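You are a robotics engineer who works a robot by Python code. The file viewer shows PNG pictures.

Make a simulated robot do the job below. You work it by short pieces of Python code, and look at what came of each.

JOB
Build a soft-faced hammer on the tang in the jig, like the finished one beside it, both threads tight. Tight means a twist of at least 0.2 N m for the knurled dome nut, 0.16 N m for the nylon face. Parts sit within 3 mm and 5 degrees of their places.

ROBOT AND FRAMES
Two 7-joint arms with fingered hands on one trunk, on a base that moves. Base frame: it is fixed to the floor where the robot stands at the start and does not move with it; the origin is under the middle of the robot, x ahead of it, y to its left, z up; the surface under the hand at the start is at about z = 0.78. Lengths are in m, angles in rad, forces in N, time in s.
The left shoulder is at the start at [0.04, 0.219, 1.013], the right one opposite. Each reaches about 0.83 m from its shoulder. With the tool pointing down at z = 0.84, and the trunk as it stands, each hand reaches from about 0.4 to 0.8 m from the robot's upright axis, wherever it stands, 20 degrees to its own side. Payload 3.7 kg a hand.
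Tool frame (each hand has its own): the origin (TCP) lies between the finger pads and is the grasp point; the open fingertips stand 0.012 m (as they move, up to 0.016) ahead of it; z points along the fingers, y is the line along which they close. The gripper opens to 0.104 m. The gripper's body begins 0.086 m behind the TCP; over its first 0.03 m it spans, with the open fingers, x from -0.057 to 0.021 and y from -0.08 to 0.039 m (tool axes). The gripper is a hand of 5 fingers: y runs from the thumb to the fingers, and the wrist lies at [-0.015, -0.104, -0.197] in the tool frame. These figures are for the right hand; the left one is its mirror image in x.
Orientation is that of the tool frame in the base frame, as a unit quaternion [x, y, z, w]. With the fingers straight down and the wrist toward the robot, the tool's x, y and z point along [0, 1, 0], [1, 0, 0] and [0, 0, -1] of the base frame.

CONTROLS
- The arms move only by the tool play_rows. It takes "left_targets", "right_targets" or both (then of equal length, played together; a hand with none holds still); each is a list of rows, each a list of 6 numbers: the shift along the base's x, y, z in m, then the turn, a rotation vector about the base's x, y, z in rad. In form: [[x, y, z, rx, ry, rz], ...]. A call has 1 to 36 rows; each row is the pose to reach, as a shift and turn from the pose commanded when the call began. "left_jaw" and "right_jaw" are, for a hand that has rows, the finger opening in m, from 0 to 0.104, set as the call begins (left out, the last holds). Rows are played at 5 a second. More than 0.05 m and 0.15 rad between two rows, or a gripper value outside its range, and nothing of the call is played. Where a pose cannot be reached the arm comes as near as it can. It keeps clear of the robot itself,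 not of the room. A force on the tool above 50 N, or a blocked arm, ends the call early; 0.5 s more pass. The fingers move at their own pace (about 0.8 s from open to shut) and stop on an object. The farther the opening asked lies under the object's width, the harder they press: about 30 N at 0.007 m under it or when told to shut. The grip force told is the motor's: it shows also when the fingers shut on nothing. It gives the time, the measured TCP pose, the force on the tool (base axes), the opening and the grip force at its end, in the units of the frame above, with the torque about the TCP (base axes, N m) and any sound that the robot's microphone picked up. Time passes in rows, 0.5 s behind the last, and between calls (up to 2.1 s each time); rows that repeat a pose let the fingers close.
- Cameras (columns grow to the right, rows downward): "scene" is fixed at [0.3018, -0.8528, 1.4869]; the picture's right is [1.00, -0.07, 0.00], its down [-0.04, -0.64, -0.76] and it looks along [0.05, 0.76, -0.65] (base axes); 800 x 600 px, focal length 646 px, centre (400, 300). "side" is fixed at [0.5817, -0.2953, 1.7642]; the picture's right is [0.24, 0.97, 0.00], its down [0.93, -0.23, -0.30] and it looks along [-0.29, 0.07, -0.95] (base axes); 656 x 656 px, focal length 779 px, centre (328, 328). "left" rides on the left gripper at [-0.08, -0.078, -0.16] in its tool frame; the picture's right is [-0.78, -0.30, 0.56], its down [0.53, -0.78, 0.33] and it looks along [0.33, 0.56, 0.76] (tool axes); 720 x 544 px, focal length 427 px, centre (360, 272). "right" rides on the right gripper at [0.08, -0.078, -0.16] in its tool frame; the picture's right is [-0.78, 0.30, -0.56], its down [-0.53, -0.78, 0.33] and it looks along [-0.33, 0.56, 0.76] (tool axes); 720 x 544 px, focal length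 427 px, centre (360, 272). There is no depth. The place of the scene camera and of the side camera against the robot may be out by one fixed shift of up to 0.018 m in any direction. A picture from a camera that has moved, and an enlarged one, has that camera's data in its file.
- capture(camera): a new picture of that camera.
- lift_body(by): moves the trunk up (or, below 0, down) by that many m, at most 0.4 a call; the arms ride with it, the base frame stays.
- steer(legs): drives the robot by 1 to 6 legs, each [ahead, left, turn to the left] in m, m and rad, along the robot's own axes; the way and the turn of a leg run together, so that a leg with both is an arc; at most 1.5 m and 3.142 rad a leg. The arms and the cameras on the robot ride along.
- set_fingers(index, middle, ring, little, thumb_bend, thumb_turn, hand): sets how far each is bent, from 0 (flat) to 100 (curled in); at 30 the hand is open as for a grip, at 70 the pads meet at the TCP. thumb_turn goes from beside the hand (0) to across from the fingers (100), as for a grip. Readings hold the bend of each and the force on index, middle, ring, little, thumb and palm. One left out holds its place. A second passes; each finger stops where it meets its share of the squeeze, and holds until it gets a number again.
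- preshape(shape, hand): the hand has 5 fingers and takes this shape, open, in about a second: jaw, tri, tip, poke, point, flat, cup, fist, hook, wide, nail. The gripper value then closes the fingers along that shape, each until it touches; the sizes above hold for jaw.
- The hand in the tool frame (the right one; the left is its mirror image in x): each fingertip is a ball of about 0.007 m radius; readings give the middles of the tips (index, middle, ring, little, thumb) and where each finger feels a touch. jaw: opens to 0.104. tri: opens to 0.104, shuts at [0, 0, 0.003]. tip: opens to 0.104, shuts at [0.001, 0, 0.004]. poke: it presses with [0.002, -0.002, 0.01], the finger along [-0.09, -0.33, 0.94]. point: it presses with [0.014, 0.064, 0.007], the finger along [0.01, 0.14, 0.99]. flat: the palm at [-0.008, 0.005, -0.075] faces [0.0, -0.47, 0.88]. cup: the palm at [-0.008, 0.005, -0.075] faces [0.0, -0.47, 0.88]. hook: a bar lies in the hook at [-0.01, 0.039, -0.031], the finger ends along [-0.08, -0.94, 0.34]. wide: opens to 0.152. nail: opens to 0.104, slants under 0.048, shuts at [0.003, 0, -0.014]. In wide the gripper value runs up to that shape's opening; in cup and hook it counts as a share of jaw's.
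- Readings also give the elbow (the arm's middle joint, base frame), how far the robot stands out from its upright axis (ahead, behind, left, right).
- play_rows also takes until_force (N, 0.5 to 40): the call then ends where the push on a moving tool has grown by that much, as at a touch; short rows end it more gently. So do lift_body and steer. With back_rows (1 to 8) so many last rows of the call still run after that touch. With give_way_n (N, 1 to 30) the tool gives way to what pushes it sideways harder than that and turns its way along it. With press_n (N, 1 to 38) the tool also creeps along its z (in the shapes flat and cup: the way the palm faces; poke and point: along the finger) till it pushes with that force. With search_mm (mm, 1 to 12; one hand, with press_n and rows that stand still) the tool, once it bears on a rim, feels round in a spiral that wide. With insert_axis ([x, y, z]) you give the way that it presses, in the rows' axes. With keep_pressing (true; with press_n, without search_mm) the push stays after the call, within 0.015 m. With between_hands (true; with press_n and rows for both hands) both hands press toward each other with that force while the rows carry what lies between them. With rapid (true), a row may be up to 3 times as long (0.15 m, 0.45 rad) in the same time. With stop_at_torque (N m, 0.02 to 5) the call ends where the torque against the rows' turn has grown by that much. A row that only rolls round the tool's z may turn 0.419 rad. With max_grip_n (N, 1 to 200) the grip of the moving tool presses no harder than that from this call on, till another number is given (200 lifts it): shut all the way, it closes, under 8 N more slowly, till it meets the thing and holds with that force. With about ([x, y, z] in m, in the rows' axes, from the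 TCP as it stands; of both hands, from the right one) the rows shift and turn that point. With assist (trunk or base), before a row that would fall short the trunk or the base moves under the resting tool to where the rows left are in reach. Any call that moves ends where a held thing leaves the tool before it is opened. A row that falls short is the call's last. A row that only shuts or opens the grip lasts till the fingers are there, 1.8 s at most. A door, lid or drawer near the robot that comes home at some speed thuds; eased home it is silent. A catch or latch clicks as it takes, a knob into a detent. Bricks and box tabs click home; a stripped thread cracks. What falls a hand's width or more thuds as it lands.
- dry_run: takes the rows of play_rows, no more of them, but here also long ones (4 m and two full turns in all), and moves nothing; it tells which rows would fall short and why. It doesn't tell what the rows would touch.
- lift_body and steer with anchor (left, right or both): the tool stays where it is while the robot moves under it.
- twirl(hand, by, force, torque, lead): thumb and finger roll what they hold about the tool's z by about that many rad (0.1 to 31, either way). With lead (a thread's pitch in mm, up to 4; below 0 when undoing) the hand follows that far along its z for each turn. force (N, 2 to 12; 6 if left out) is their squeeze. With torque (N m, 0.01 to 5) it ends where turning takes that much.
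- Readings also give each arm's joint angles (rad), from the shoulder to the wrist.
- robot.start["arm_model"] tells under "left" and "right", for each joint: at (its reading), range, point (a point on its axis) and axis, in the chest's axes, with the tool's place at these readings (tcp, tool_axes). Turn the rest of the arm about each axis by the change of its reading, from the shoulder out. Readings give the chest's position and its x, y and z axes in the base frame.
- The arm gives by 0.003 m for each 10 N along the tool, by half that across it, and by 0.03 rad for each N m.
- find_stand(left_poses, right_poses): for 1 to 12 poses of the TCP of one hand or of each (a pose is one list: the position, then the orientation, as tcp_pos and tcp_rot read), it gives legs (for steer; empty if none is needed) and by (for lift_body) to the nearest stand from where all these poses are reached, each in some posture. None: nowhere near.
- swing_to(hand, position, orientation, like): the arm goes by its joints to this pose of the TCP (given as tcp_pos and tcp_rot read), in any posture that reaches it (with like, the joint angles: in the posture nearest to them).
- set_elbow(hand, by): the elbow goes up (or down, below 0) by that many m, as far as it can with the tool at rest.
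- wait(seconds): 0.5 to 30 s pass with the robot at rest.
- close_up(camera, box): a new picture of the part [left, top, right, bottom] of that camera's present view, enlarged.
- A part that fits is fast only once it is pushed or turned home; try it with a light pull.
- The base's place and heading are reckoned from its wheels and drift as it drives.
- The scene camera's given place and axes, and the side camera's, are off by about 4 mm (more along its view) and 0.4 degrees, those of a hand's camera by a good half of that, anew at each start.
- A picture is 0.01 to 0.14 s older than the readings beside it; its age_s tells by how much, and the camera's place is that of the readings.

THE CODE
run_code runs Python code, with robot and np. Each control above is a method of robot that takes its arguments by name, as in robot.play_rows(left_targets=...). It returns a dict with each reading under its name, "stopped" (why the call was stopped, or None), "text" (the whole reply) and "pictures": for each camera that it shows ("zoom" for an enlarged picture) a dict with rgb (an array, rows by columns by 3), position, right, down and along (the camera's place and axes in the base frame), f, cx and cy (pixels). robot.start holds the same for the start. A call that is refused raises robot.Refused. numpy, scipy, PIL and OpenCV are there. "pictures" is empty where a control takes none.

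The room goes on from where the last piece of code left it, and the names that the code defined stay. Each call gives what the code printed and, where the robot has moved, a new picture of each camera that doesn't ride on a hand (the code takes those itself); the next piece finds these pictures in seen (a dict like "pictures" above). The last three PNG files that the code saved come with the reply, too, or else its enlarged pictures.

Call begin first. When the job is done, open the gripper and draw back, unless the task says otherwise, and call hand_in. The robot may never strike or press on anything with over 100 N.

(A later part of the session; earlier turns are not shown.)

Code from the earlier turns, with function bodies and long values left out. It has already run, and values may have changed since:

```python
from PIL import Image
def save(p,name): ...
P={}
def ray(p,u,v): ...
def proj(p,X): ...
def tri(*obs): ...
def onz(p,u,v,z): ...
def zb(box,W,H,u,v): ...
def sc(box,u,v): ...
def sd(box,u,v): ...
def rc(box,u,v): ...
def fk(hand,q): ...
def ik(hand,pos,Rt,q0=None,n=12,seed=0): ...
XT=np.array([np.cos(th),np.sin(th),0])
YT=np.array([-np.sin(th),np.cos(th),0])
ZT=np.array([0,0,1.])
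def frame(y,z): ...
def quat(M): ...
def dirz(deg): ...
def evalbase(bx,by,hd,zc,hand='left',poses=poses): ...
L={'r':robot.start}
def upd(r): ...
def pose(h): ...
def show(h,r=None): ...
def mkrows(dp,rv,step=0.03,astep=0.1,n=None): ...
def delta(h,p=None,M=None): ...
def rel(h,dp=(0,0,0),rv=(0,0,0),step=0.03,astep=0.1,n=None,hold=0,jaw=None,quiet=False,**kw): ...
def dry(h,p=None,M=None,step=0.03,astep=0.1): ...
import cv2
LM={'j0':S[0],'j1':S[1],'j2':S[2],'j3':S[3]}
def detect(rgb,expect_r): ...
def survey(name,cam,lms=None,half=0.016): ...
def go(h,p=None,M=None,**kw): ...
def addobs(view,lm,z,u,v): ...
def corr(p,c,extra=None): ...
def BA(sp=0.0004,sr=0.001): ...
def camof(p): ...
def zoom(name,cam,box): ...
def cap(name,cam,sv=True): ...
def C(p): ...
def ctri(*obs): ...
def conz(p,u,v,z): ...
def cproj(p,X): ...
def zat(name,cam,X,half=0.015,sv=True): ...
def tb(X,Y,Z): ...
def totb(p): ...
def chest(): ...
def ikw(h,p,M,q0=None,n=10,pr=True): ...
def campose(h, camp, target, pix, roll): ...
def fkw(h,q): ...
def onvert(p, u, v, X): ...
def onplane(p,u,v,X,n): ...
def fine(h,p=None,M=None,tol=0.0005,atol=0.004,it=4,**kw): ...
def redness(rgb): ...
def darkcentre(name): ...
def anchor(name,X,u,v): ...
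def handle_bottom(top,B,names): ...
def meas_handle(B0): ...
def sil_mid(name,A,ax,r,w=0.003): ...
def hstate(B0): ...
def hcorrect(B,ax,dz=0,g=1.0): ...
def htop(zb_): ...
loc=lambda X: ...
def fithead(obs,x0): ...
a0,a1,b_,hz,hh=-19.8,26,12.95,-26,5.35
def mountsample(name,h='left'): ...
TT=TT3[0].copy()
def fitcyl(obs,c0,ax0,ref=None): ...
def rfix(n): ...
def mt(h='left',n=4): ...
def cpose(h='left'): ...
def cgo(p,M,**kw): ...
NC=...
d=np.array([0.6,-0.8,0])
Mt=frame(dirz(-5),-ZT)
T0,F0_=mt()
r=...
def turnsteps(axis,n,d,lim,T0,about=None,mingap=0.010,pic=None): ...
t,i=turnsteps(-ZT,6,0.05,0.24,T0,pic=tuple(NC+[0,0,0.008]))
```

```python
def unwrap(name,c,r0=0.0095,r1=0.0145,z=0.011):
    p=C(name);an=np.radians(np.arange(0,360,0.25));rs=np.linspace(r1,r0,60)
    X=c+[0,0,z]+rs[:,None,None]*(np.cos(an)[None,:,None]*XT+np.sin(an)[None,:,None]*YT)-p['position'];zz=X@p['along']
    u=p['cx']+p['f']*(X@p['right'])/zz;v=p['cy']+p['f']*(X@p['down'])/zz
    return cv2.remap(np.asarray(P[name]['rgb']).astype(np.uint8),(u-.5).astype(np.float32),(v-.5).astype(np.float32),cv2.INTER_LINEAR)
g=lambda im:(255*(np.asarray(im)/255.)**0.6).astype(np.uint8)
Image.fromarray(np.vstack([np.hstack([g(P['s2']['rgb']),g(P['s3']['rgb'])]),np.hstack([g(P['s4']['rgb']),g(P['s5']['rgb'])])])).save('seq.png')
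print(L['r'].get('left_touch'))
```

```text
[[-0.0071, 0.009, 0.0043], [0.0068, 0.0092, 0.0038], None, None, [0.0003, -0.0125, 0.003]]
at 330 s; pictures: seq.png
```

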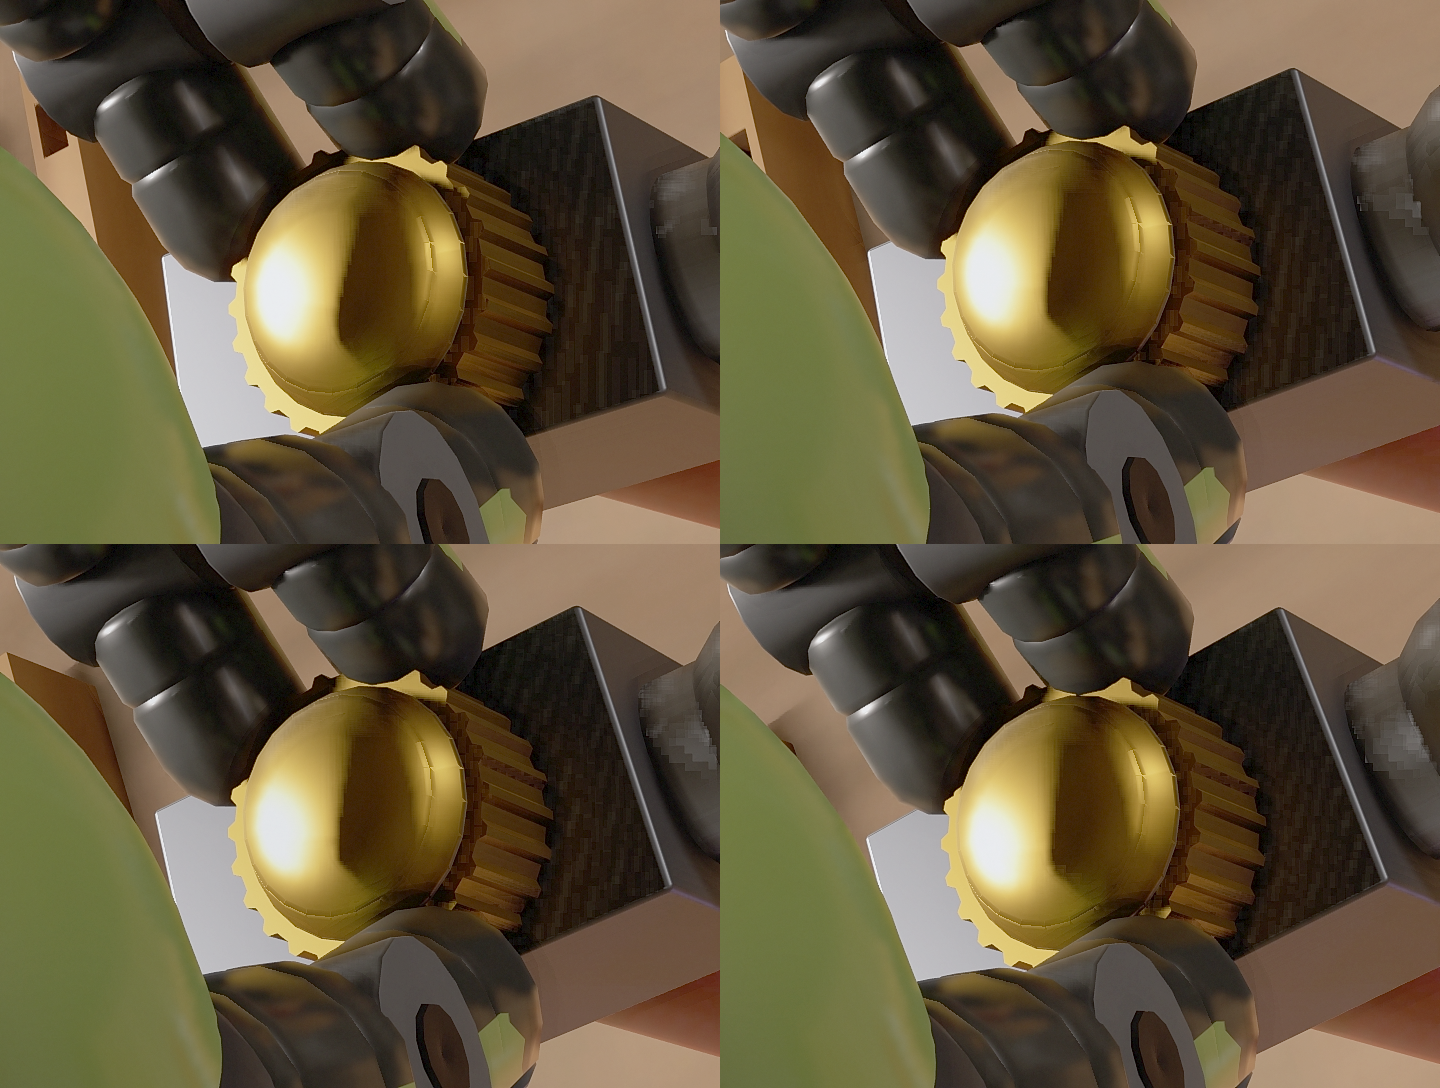

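```python
t,i=turnsteps(-ZT,6,0.07,0.26,T0,pic=tuple(NC+[0,0,0.008]))
Image.fromarray(np.vstack([np.hstack([cv2.resize(g(P['s%d'%min(i,k*3+j)]['rgb']),(480,362)) for j in range(3)]) for k in range(2)])).save('seq.png')
zat('n1','scene',NC+[0,0,0.0],0.04)
```

```text
0 None twist 0.104 F [ 0.5 -0.5 -0.1] 13.9 0.0164 [8.6, 6.8, 13.4] tips [[-7.4, 12.1, 3.6], [9.2, 12.9, 2.3], [-0.9, -19.2, 2.6]]
1 None twist 0.128 F [ 0.3 -0.7  0.4] 14.1 0.0164 [8.7, 6.9, 13.4] tips [[-7.4, 12.1, 3.6], [9.2, 12.9, 2.3], [-0.9, -19.2, 2.6]]
2 None twist 0.194 F [ 0.7 -0.7  0.4] 14.0 0.016 [10.4, 7.5, 14.9] tips [[-7.4, 12.1, 3.6], [9.2, 12.9, 2.3], [-0.9, -19.2, 2.6]]
3 None twist 0.061 F [1.1 0.2 2.8] 14.3 0.0139 [11.8, 2.3, 12.8] tips [[-9.2, 14.4, 5.2], [9.2, 10.7, 3.0], [3.0, -17.7, 3.2]]
at 340 s; pictures: scene, side, seq.png, n1.png
```

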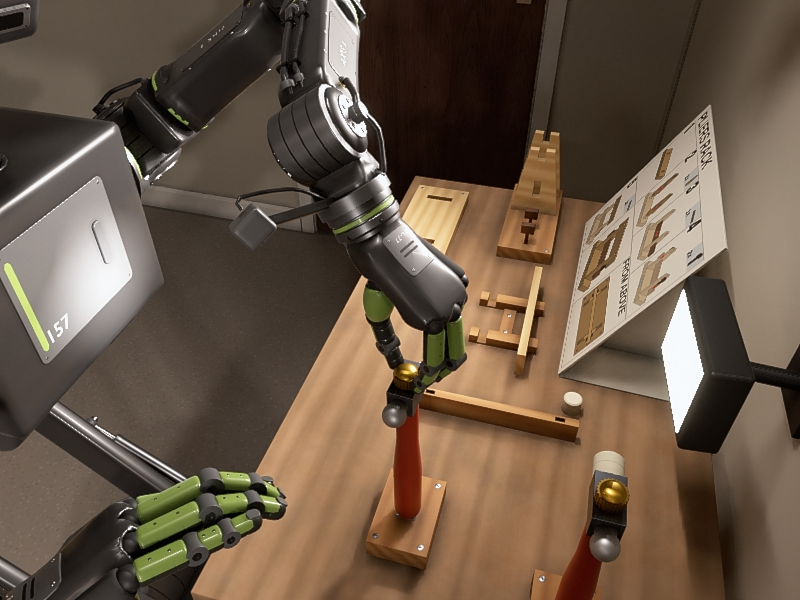

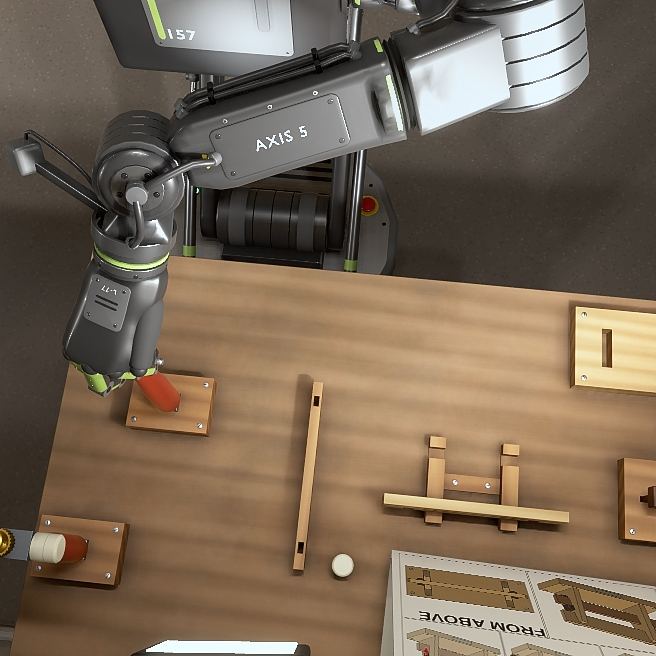

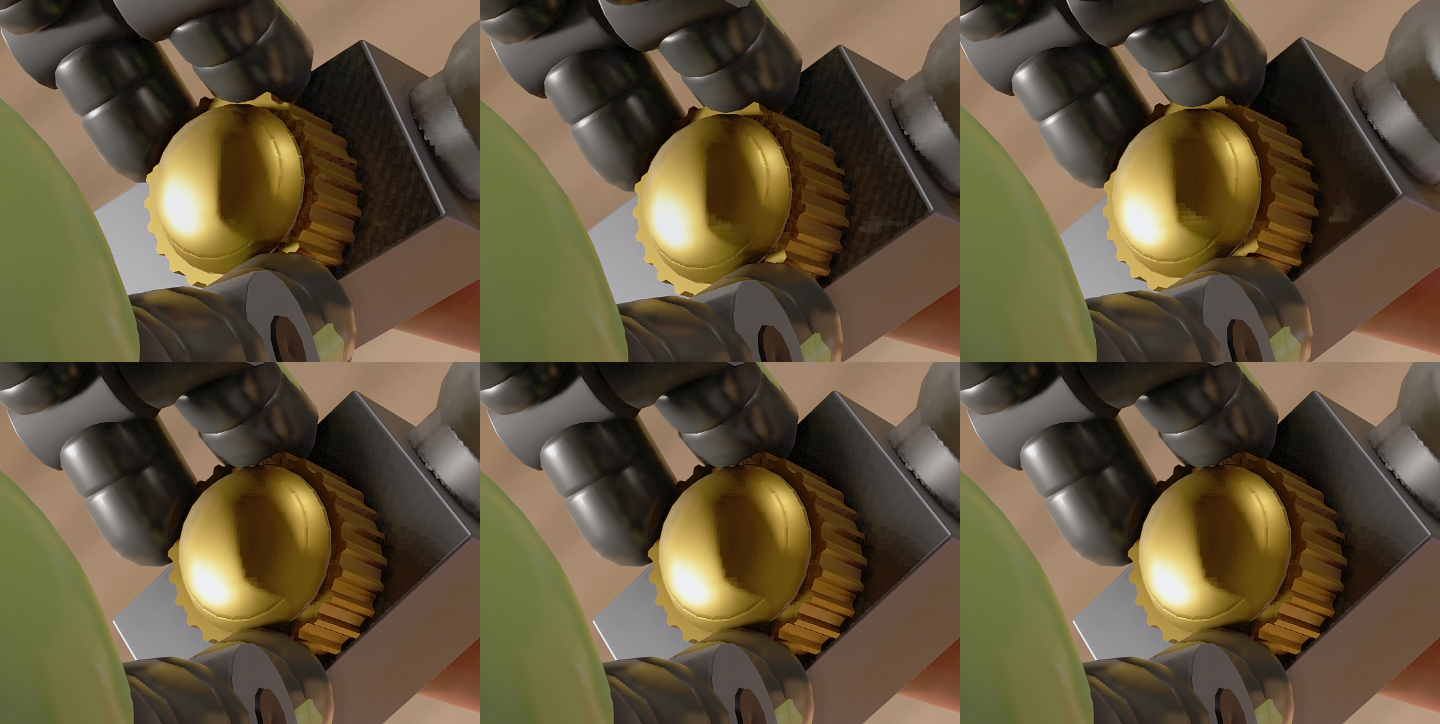

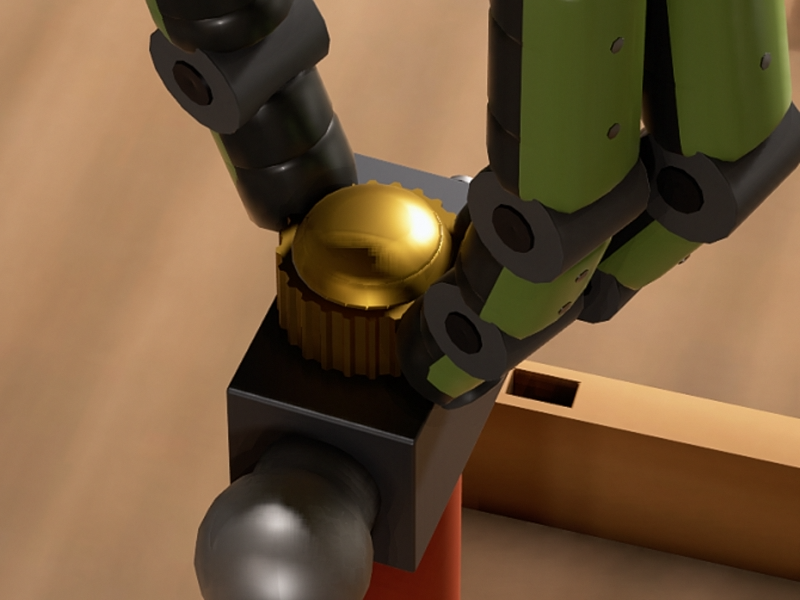

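```python
def nutpix(name='l'):
    # centre of the gold blob (nut) in full-picture pixels of the left camera
    z=P[name];im=np.asarray(z['rgb']).astype(float);m=((im[...,0]>1.12*im[...,1])&(im[...,1]>1.7*im[...,2]+3)&(im[...,0]<2.1*im[...,1]))
    return m
r=rel('left',jaw=0.036,hold=4,max_grip_n=6,quiet=True)
Mt=frame(dirz(0),-ZT)
cgo(NC+[0,0,0.0115]+Mt[:,1]*0.0008,Mt,step=0.004,astep=0.08,hold=2,until_force=3)
zat('n1','scene',NC+[0,0,0.008],0.035);zat('l','left',NC+[0,0,0.008],0.035);zat('n2','right',NC+[0,0,0.0],0.035)
```

```text
left t 344.7 stop: None | pos [ 0.3458 -0.4349  1.0407] rot [0.707, 0.708, 0.0, 0.001] F [0.0, 0.1, 0.0] Tq [-0.02, 0.02, -0.02] gap 0.0372 grip 0.1 ff [0.1, 0.0, 0.0, 0.0, 0.0, 0.1] q [2.346, 0.019, -2.004, 1.525, 1.733, -1.353, 1.719] elb [0.2241, -0.1311, 1.2994]
  cerr [-0.1  0.6 -0. ] [ 0.0026  0.0012 -0.0028]
at 345 s; pictures: scene, side, n1.png, l.png, n2.png
```

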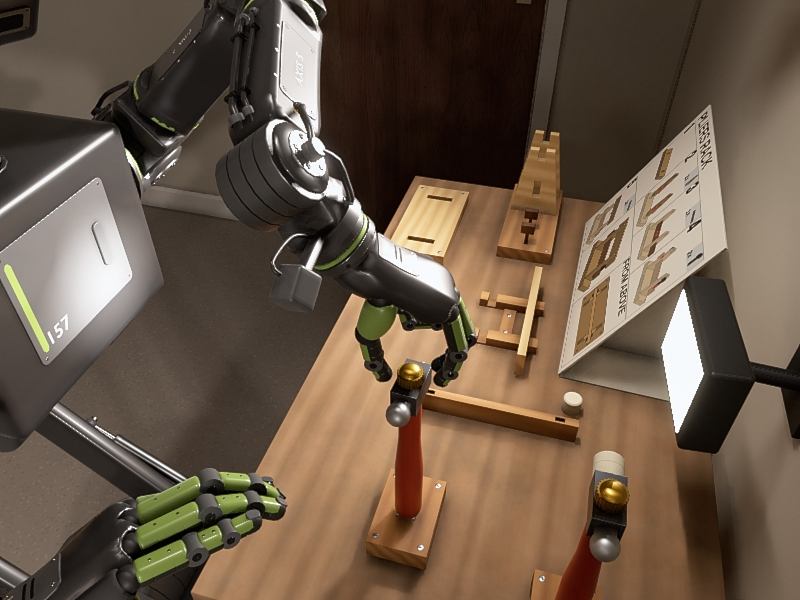

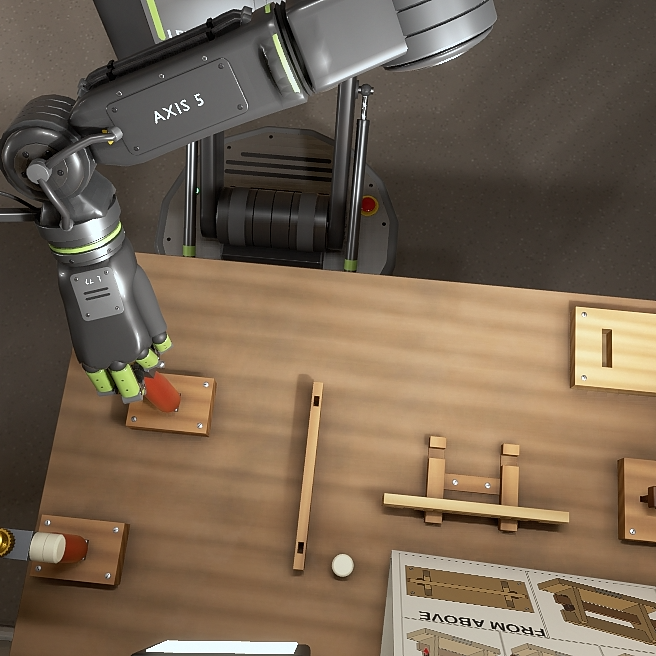

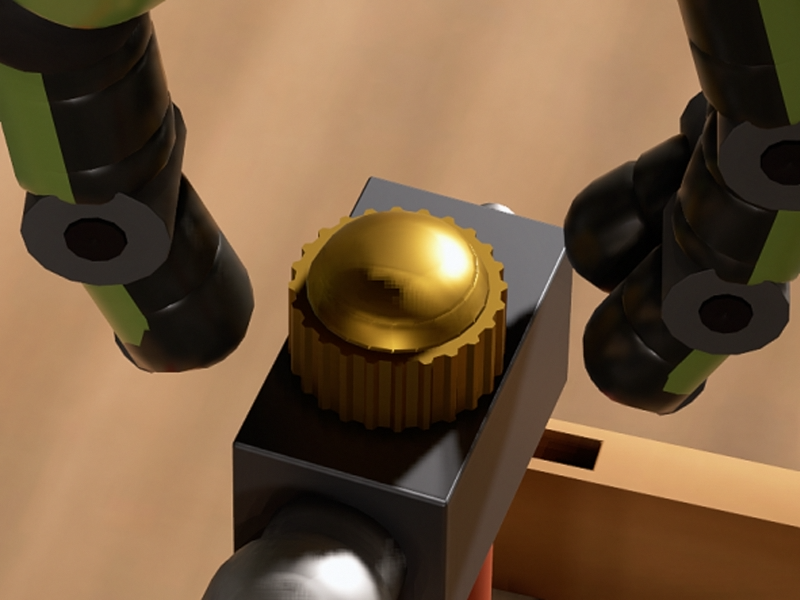

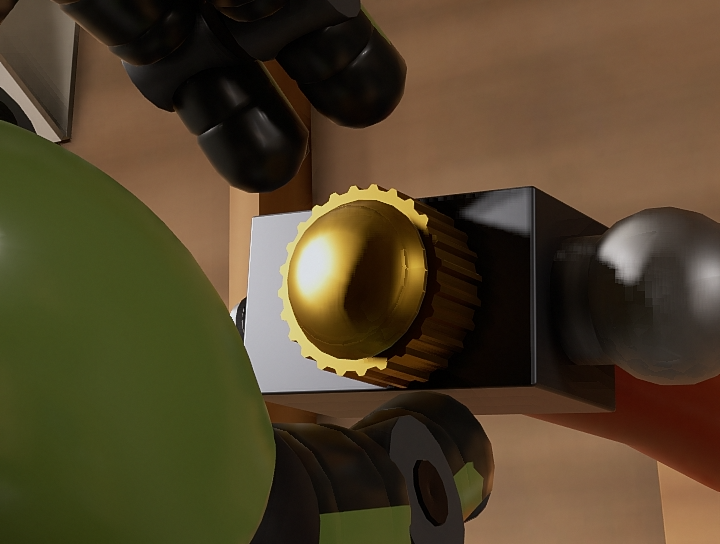

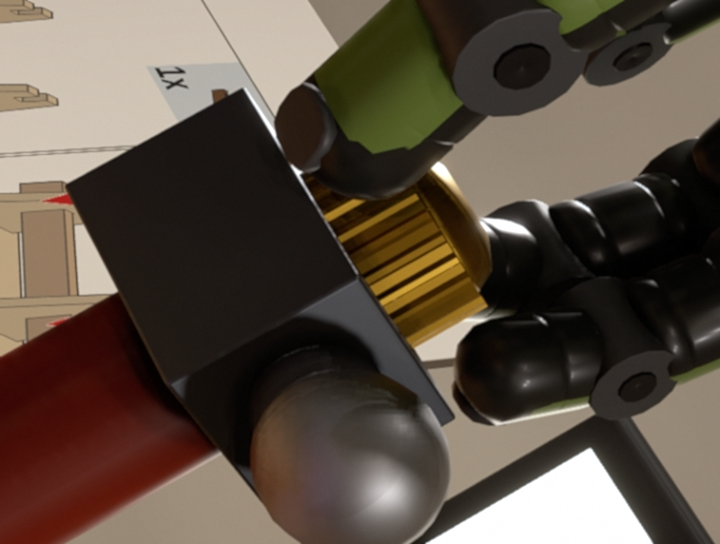

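```python
rfix('n2')
top,bot,rv,Rm=fithead([('n1',(a1,b_,0),371,177),('n1',(a0,-b_,0),446,503),('n1',(a0,b_,0),233,443),('n2',(a1,b_,0),244,88),('n2',(a0,b_,0),359,277),('n2',(a0,-b_,0),454,419),('n2',(a0,b_,hz),170,384),('n2',(a1,b_,hz),66,186)],TT+[0,0,-0.009])
zat('base','scene',np.array([TT[0],TT[1],0.811])-YT*0.006,0.016)
zat('base2','side',np.array([TT[0],TT[1],0.811]),0.022)
```

```text
rms 1.82 max 4.3 top [-0.11  0.34 -9.6 ] bottom [ -0.15   0.32 -35.6 ] rot(tb) [-0.0007  0.0013 -0.0789]
at 345 s; pictures: base.png, base2.png
```

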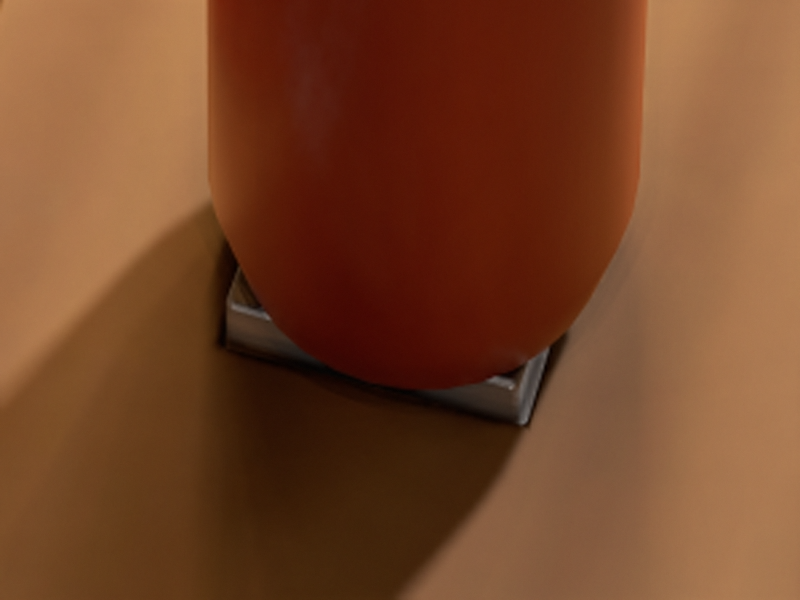

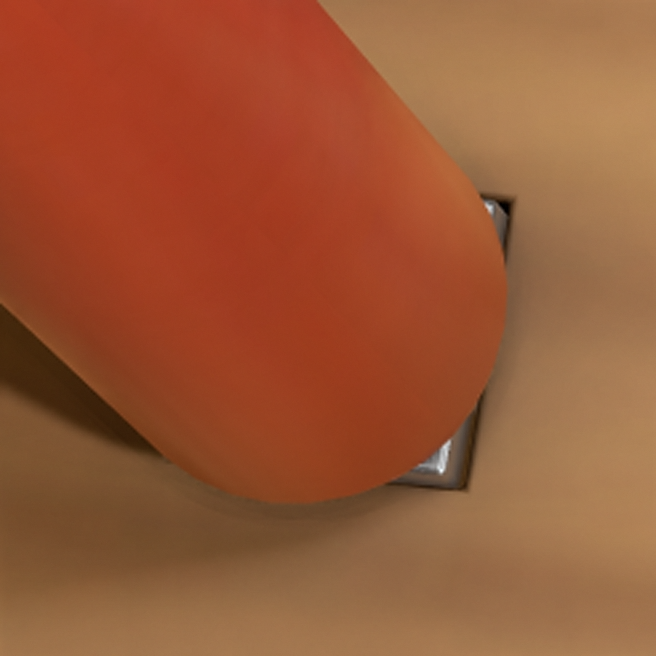

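```python
def yawof(n,a,b,z): d=totb(conz(n,*b,z)-conz(n,*a,z));return np.degrees(np.arctan2(d[1],d[0])),np.linalg.norm(d)
print('butt front edge',yawof('base',(228,305),(515,387),0.8115),'pocket',yawof('base',(216,345),(528,428),0.808))
print('butt side edge',yawof('base2',(495,200),(446,475),0.8115),'pocket',yawof('base2',(516,196),(469,491),0.808))
j=LM['j1']+LM['j2']-LM['j0']-LM['j3'];print('jig',np.degrees(np.arctan2(*totb(j)[1::-1])))
```

```text
butt front edge (np.float64(-1.3501340523396739), np.float64(0.021475728457560645)) pocket (np.float64(-0.14864450211712948), np.float64(0.023244968456322245))
butt side edge (np.float64(-0.6961864414949333), np.float64(0.021764917221056446)) pocket (np.float64(0.3233410565165069), np.float64(0.02338219738566579))
jig 0.33571775014477495
at 345 s; pictures: none, as the robot has not moved
```

```python
Mq=frame(dirz(-24.5),-ZT)
r=rel('left',jaw=0.042,hold=2,quiet=True)
cgo(top+[0,0,0.011]+Mq[:,1]*0.0008,Mq,step=0.004,astep=0.08,hold=1,until_force=3,quiet=True)
cgo(top+[0,0,-0.008]+Mq[:,1]*0.0008,Mq,step=0.004,hold=2,until_force=3)
T0,F0_=mt();print(T0)
for g_ in (6,15):
    r=rel('left',jaw=0.0,hold=8,max_grip_n=g_);print(r.get('left_touch'),r.get('left_mean force'))
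zat('n1','scene',NC+[0,0,0.0],0.04)
```

```text
cerr [-1.2 -1.1 -0.6] [-0.0032  0.0005  0.0024]
left t 348.9 stop: None | pos [ 0.3427 -0.4358  1.0189] rot [0.841, 0.541, -0.002, 0.002] F [-0.5, 0.2, 0.7] Tq [0.0, 0.0, 0.08] gap 0.042 grip 0.1 ff [0.1, 0.1, 0.0, 0.1, 0.1, 0.0] q [2.271, 0.173, -1.969, 1.681, 1.588, -1.124, 1.426] elb [0.2502, -0.0895, 1.2814]
  cerr [-0.6  0.4  2.2] [ 0.0032  0.     -0.0016]
[-0.0025  0.0125  0.0025]
left t 353.6 stop: None | pos [ 0.3429 -0.4357  1.019 ] rot [0.841, 0.541, -0.002, 0.002] F [0.4, 0.0, 0.7] Tq [-0.01, 0.0, 0.03] gap 0.0227 grip 5.8 ff [2.6, 2.5, 0.0, 0.0, 5.2, 0.0] q [2.271, 0.173, -1.969, 1.681, 1.588, -1.124, 1.426] elb [0.2502, -0.0895, 1.2814]
[[-0.0098, 0.0111, 0.0038], [0.0081, 0.0111, 0.0044], None, None, [-0.0003, -0.0147, 0.003]] [0.02, -0.14, 0.05]
left t 355.5 stop: None | pos [ 0.3429 -0.4357  1.0192] rot [0.841, 0.541, -0.002, 0.002] F [0.0, -0.2, -0.4] Tq [0.02, -0.03, -0.03] gap 0.0197 grip 14.7 ff [7.1, 6.8, 0.0, 0.0, 13.6, 0.1] q [2.272, 0.173, -1.967, 1.681, 1.588, -1.124, 1.426] elb [0.2548, -0.0886, 1.2844]
[[-0.0092, 0.0112, 0.0037], [0.0072, 0.0108, 0.004], None, None, [0.0006, -0.015, 0.003]] [0.4, -0.23, 0.2]
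at 356 s; pictures: scene, side, n1.png
```

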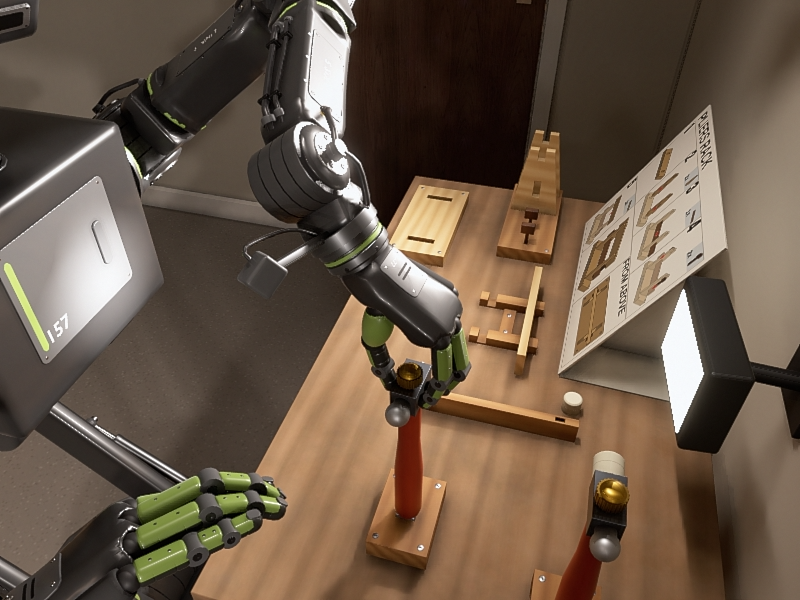

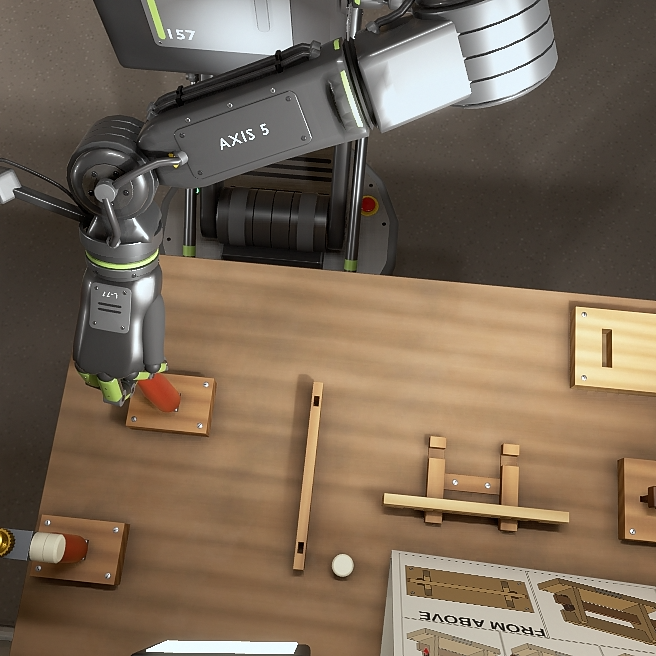

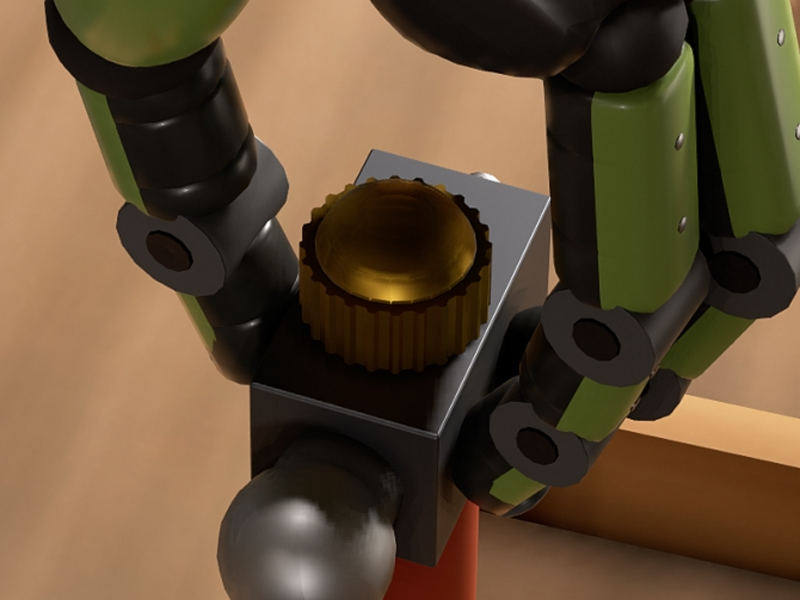

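```python
t,i=turnsteps(ZT,4,0.03,0.15,T0)
zat('n1','scene',NC+[0,0,0.0],0.04);zat('base','scene',np.array([TT[0],TT[1],0.811])-YT*0.006,0.016)
```

```text
0 None twist 0.033 F [ 0.1  0.1 -0.5] 14.8 0.0192 [6.8, 6.7, 13.4] tips [[-9.6, 16.1, 3.9], [9.2, 15.7, 4.4], [0.0, -20.3, 2.4]]
1 None twist 0.023 F [ 0.1  0.1 -0.1] 15.4 0.0191 [7.2, 7.0, 14.2] tips [[-9.6, 16.1, 3.9], [9.2, 15.7, 4.4], [0.0, -20.3, 2.4]]
2 None twist 0.023 F [-0.1  0.1 -0.4] 15.0 0.0191 [6.9, 7.0, 14.0] tips [[-9.6, 16.1, 3.9], [9.2, 15.7, 4.4], [0.0, -20.3, 2.4]]
3 None twist 0.056 F [-0.2 -0.1 -0.5] 15.3 0.0192 [6.6, 7.5, 14.3] tips [[-9.6, 16.1, 3.9], [9.2, 15.7, 4.4], [0.0, -20.3, 2.4]]
at 366 s; pictures: scene, side, n1.png, base.png
```

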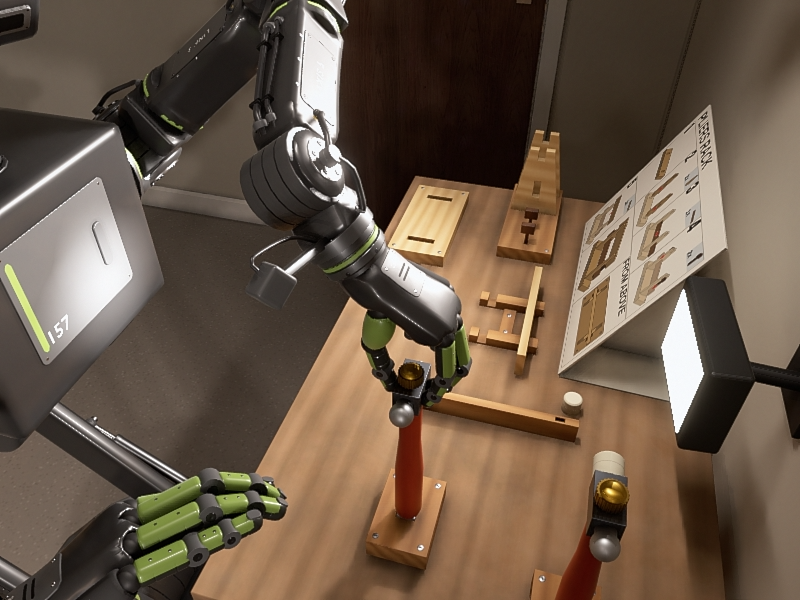

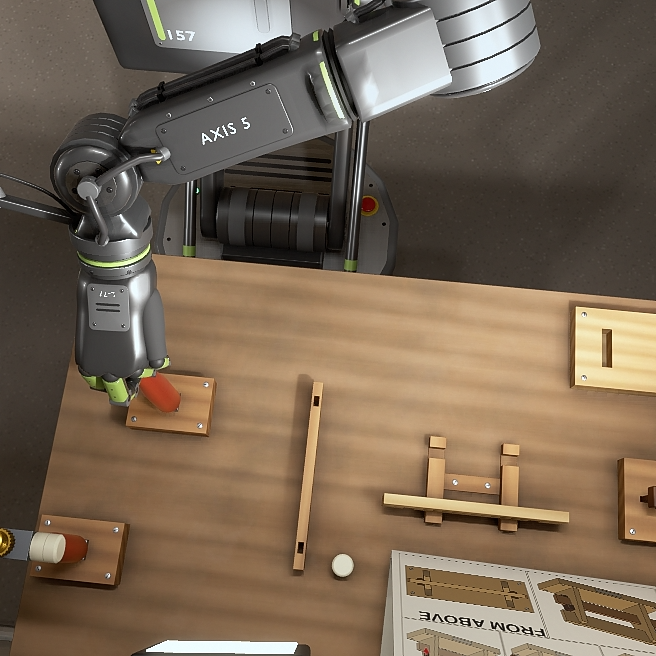

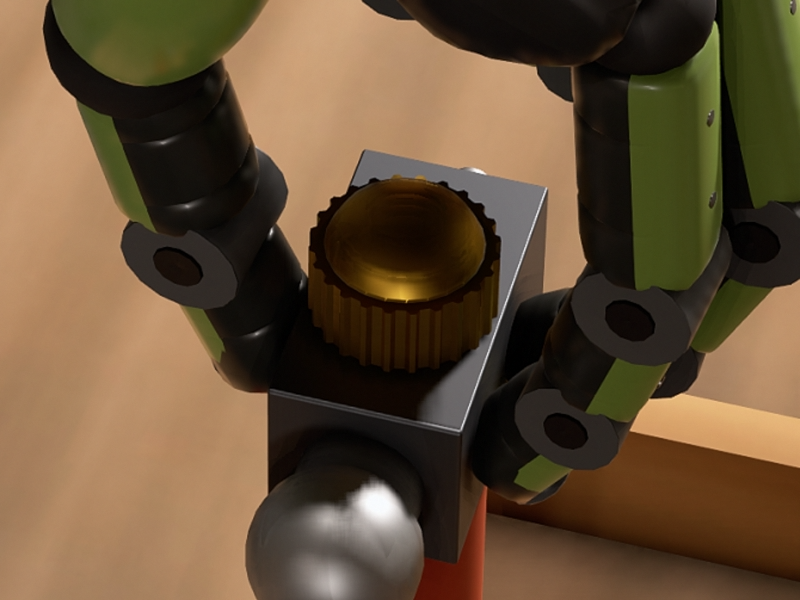

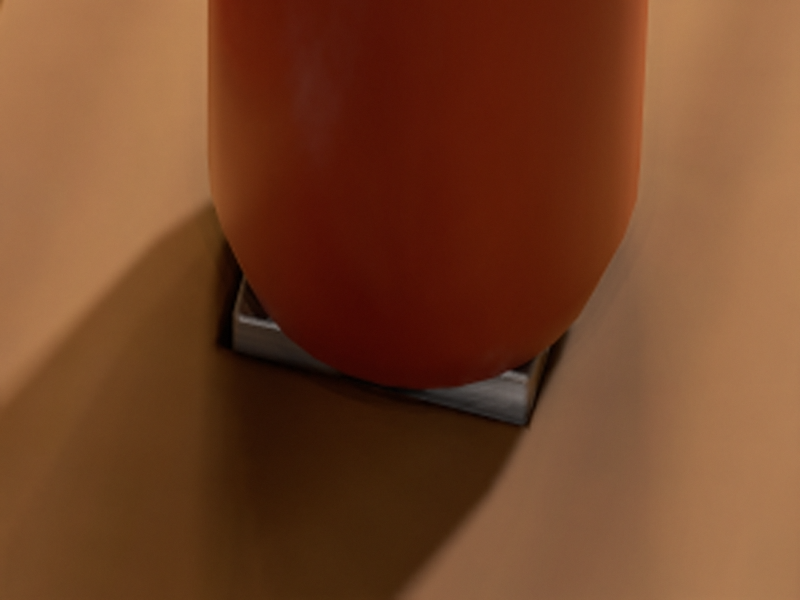

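```python
zh=TT[2]-0.0095
print('butt',yawof('base',(235,317),(528,373),0.8115))
print('head front',yawof('n1',(268,390),(461,431),zh),'back',yawof('n1',(364,149),(548,187),zh),'left',yawof('n1',(268,390),(364,149),zh),'right',yawof('n1',(461,431),(548,187),zh))
```

```text
butt (np.float64(4.2894204984141995), np.float64(0.021374397088304575))
head front (np.float64(0.5966184296838503), np.float64(0.0256348330180311)) back (np.float64(0.1404889278342557), np.float64(0.02575655080101322)) left (np.float64(90.04979033022653), np.float64(0.04534569819514485)) right (np.float64(89.8938608236673), np.float64(0.04514198381965584))
at 366 s; pictures: none, as the robot has not moved
```

```python
t,i=turnsteps(ZT,3,0.025,0.17,T0)
zat('n1','scene',NC+[0,0,0.0],0.04);zat('base','scene',np.array([TT[0],TT[1],0.811])-YT*0.006,0.016)
```

```text
0 None twist 0.113 F [ 0.   0.1 -0. ] 14.9 0.0181 [6.1, 7.5, 13.8] tips [[-10.3, 15.2, 4.3], [9.9, 15.5, 3.6], [0.0, -20.3, 2.4]]
1 None twist 0.149 F [ 0.1  0.  -0.6] 14.8 0.0192 [6.7, 8.0, 15.0] tips [[-7.8, 15.2, 4.2], [9.5, 15.7, 3.8], [0.2, -20.0, 2.7]]
2 None twist 0.209 F [-0.4 -0.5 -0.4] 15.1 0.0193 [6.4, 8.2, 15.5] tips [[-7.8, 15.2, 4.2], [10.1, 17.1, 3.2], [1.0, -20.3, 3.3]]
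at 373 s; pictures: scene, side, n1.png, base.png
```

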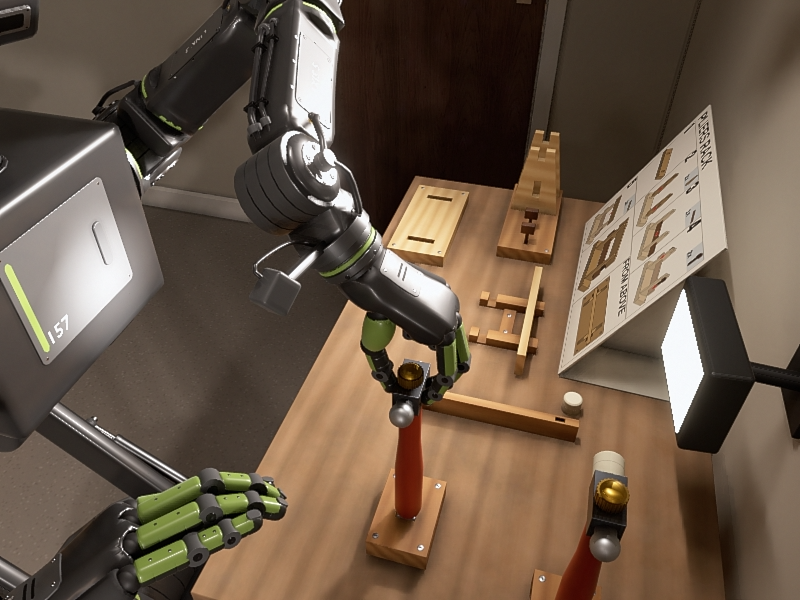

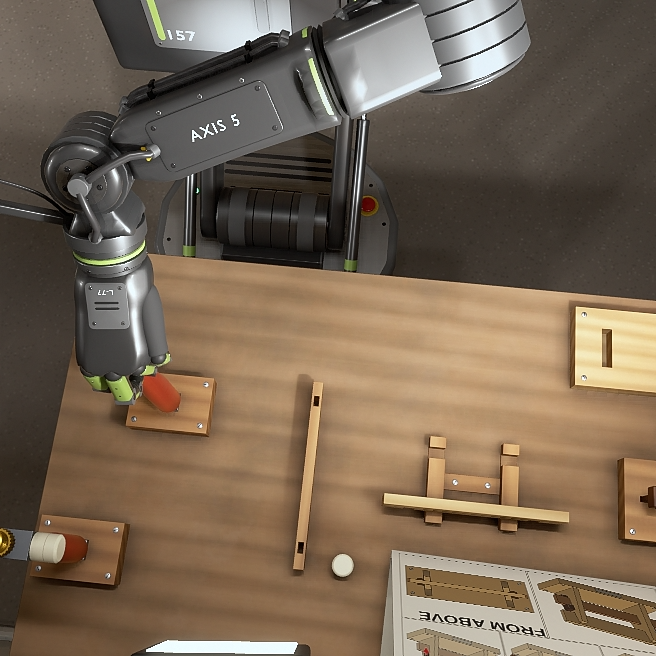

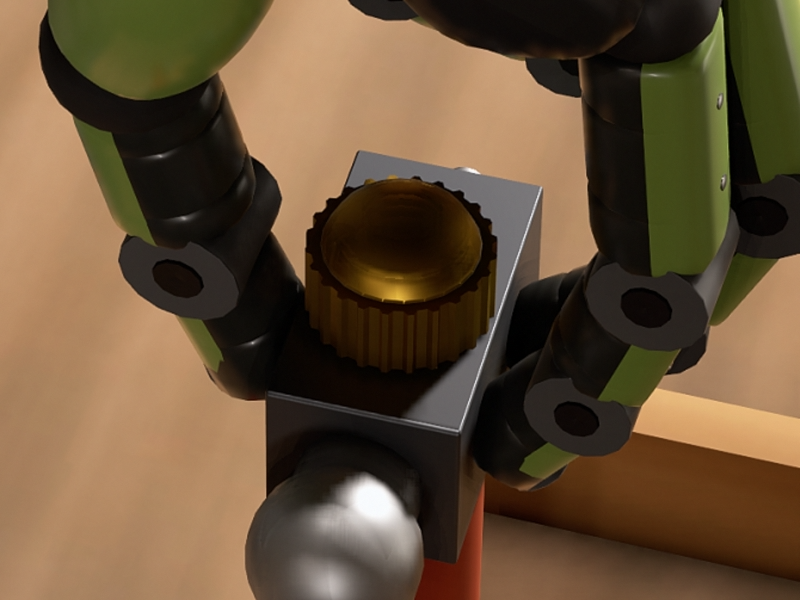

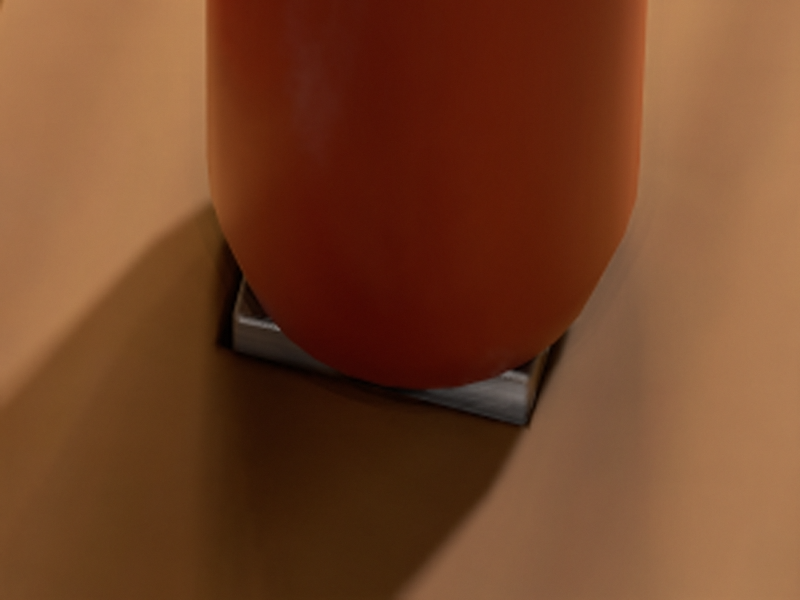

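```python
print('loaded',yawof('n1',(267,393),(358,151),zh),yawof('n1',(460,432),(543,186),zh))
r=rel('left',[0,0,0],[0,0,-0.06],n=2,hold=1,quiet=True)
r=rel('left',jaw=0.042,hold=4,max_grip_n=6,quiet=True)
cgo(NC+[0,0,0.012],frame(dirz(-17),-ZT),step=0.004,hold=1,until_force=3,quiet=True)
Mt=frame(dirz(3),-ZT)
cgo(NC+[0,0,0.012]+Mt[:,1]*0.0008,Mt,step=0.004,astep=0.08,hold=2,jaw=0.036,until_force=3)
zat('n1','scene',NC+[0,0,0.008],0.035);zat('l','left',NC+[0,0,0.008],0.035)
```

```text
loaded (np.float64(90.93885941587277), np.float64(0.04528279829283483)) (np.float64(90.66958957878093), np.float64(0.04533555883956241))
  cerr [-1.9  0.6  0.2] [ 0.0055 -0.001   0.0066]
left t 379.2 stop: None | pos [ 0.3421 -0.4343  1.0419] rot [0.689, 0.724, 0.002, 0.002] F [-0.4, 0.8, 0.0] Tq [-0.02, -0.03, 0.02] gap 0.0375 grip 0.0 ff [0.1, 0.1, 0.0, 0.0, 0.0, 0.0] q [2.349, 0.0, -2.005, 1.51, 1.747, -1.384, 1.756] elb [0.2177, -0.137, 1.3019]
  cerr [ 0.5 -0.5 -1.6] [-0.0011  0.0015  0.0019]
at 379 s; pictures: scene, side, n1.png, l.png
```

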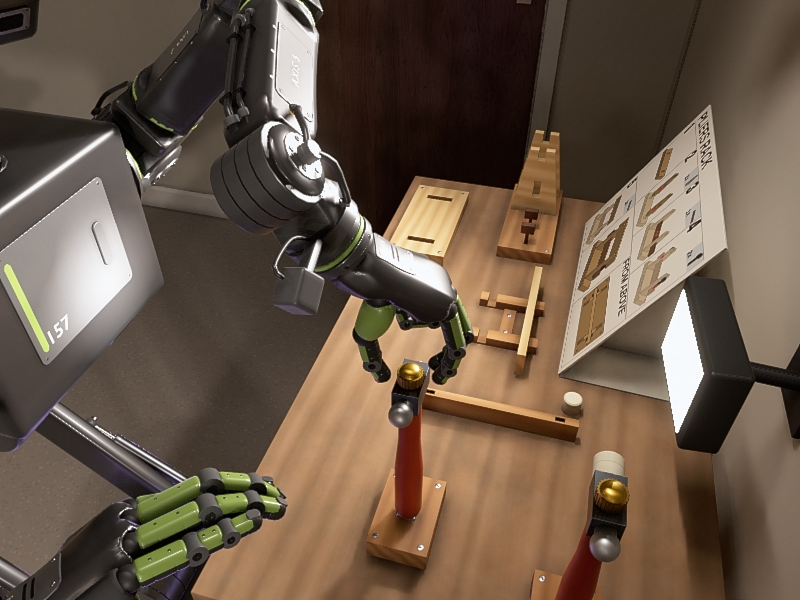

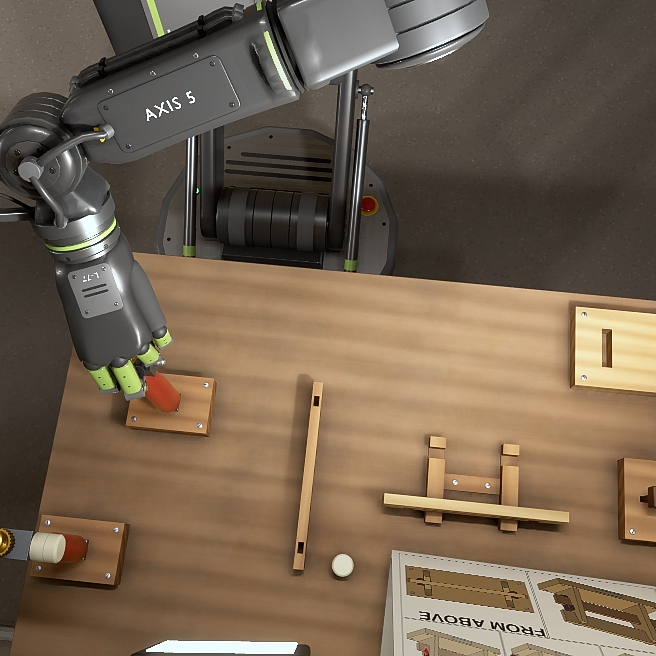

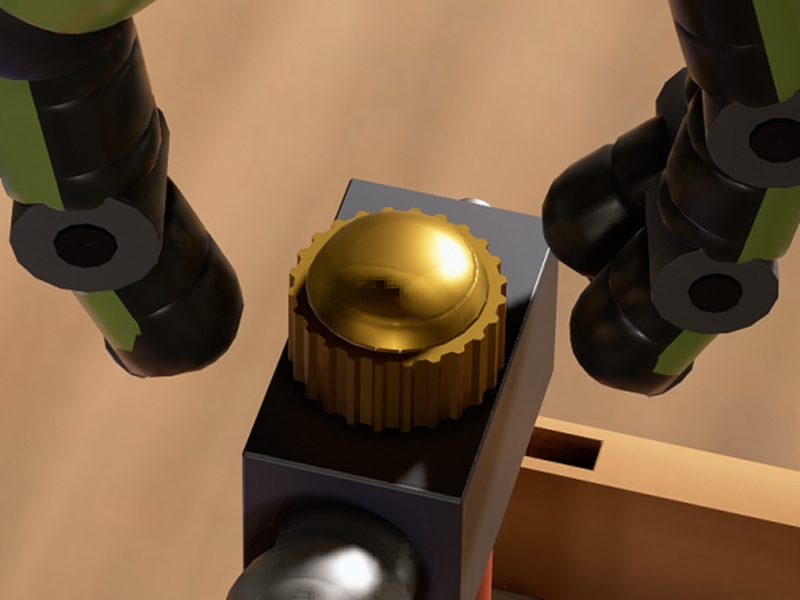

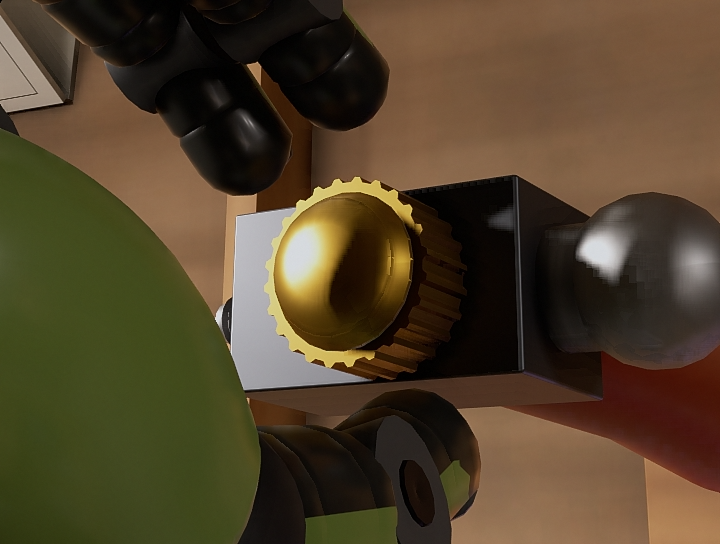

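```python
print('head',yawof('n1',(244,453),(351,179),zh))
ring=conz('n1',398,287,NC[2]+0.011);print(totb(ring-NC)*1000)
print(anchor('l',np.r_[NC[:2],NC[2]+0.011],344,271))
p,M=cpose();tips=[]
for nm,o in [('index',(('l',337,80),('n1',630,335))),('middle',(('l',238,143),('n1',600,215))),('thumb',(('l',420,447),('n1',178,310)))]:
    X,e=ctri(*o);tips.append(M.T@(X-NC));print(nm,np.round(M.T@(X-NC)*1000,1),e)
```

```text
head (np.float64(90.39018842723873), np.float64(0.045330022328874855))
[-0.0178 -0.8516 11.    ]
[-4.1939  3.5103]
index [-8.8 25.7 -9.2] [0.0007 0.0007]
middle [  7.9  24.6 -11.6] [0.0005 0.0005]
thumb [ -1.8 -25.5 -11.6] [0.0002 0.0002]
at 379 s; pictures: none, as the robot has not moved
```

```python
r=rel('left',[0,0,-0.0025]+Mt[:,1]*0.001,n=2,hold=2,quiet=True)
T0,F0_=mt();print('zero',T0,F0_)
for g_ in (6,15):
    r=rel('left',jaw=0.0,hold=10,max_grip_n=g_);print(r.get('left_touch'),r.get('left_mean force'))
zat('n2','right',NC+[0,0,0.005],0.03)
t,i=turnsteps(-ZT,8,0.06,0.255,T0,pic=tuple(NC+[0,0,0.008]))
Image.fromarray(np.vstack([np.hstack([cv2.resize(g(P['s%d'%min(i,k*4+j)]['rgb']),(400,302)) for j in range(4)]) for k in range(2)])).save('seq.png')
zat('n1','scene',NC+[0,0,0.0],0.04)
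```

```text
zero [ 0.0075 -0.015   0.005 ] [0.0325 0.1025 0.02  ]
left t 385.6 stop: None | pos [ 0.3427 -0.4351  1.0398] rot [0.69, 0.724, 0.002, 0.002] F [0.1, -1.1, 0.1] Tq [-0.02, -0.04, -0.09] gap 0.0181 grip 6.0 ff [2.7, 3.2, 0.0, 0.0, 5.4, 0.1] q [2.346, 0.0, -2.007, 1.51, 1.742, -1.379, 1.758] elb [0.2172, -0.1341, 1.2981]
[[-0.005, 0.008, 0.0035], [0.0127, 0.0158, 0.012], None, None, [0.0003, -0.0146, 0.0044]] [0.43, -0.27, 0.32]
left t 387.8 stop: None | pos [ 0.3426 -0.4354  1.0397] rot [0.69, 0.723, 0.002, 0.003] F [-0.1, -1.6, 0.4] Tq [-0.07, -0.06, -0.19] gap 0.0153 grip 14.9 ff [3.9, 10.0, 0.1, 0.0, 12.8, 0.0] q [2.346, 0.0, -2.007, 1.511, 1.74, -1.377, 1.758] elb [0.2172, -0.1341, 1.2981]
[[-0.0048, 0.0043, 0.0028], [0.0123, 0.0162, 0.012], None, None, [0.0007, -0.0133, 0.0026]] [0.14, -0.73, 0.35]
0 None twist -0.145 F [ 0.1 -0.9  0.1] 14.7 0.0163 [3.6, 9.4, 12.4] tips [[-9.0, 8.8, 3.1], [9.7, 16.7, 4.2], [-0.2, -17.5, 2.9]]
1 None twist -0.138 F [ 0.2 -0.8 -0.3] 15.3 0.0154 [3.0, 9.2, 11.6] tips [[-8.3, 8.6, 3.7], [9.7, 16.7, 4.2], [-0.2, -17.5, 2.9]]
2 None twist -0.002 F [ 0.2 -0.1  0.1] 10.4 0.0162 [3.6, 7.2, 8.7] tips [[-8.3, 8.6, 3.7], [9.2, 16.5, 3.1], [-0.7, -16.9, 1.9]]
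3 None twist 0.115 F [ 0.5 -0.6  2.5] 15.2 0.0159 [6.8, 10.4, 13.6] tips [[-9.0, 7.5, 4.3], [7.3, 15.1, 2.6], [-0.2, -16.3, 1.3]]
at 397 s; pictures: scene, side, n2.png, seq.png, n1.png
```

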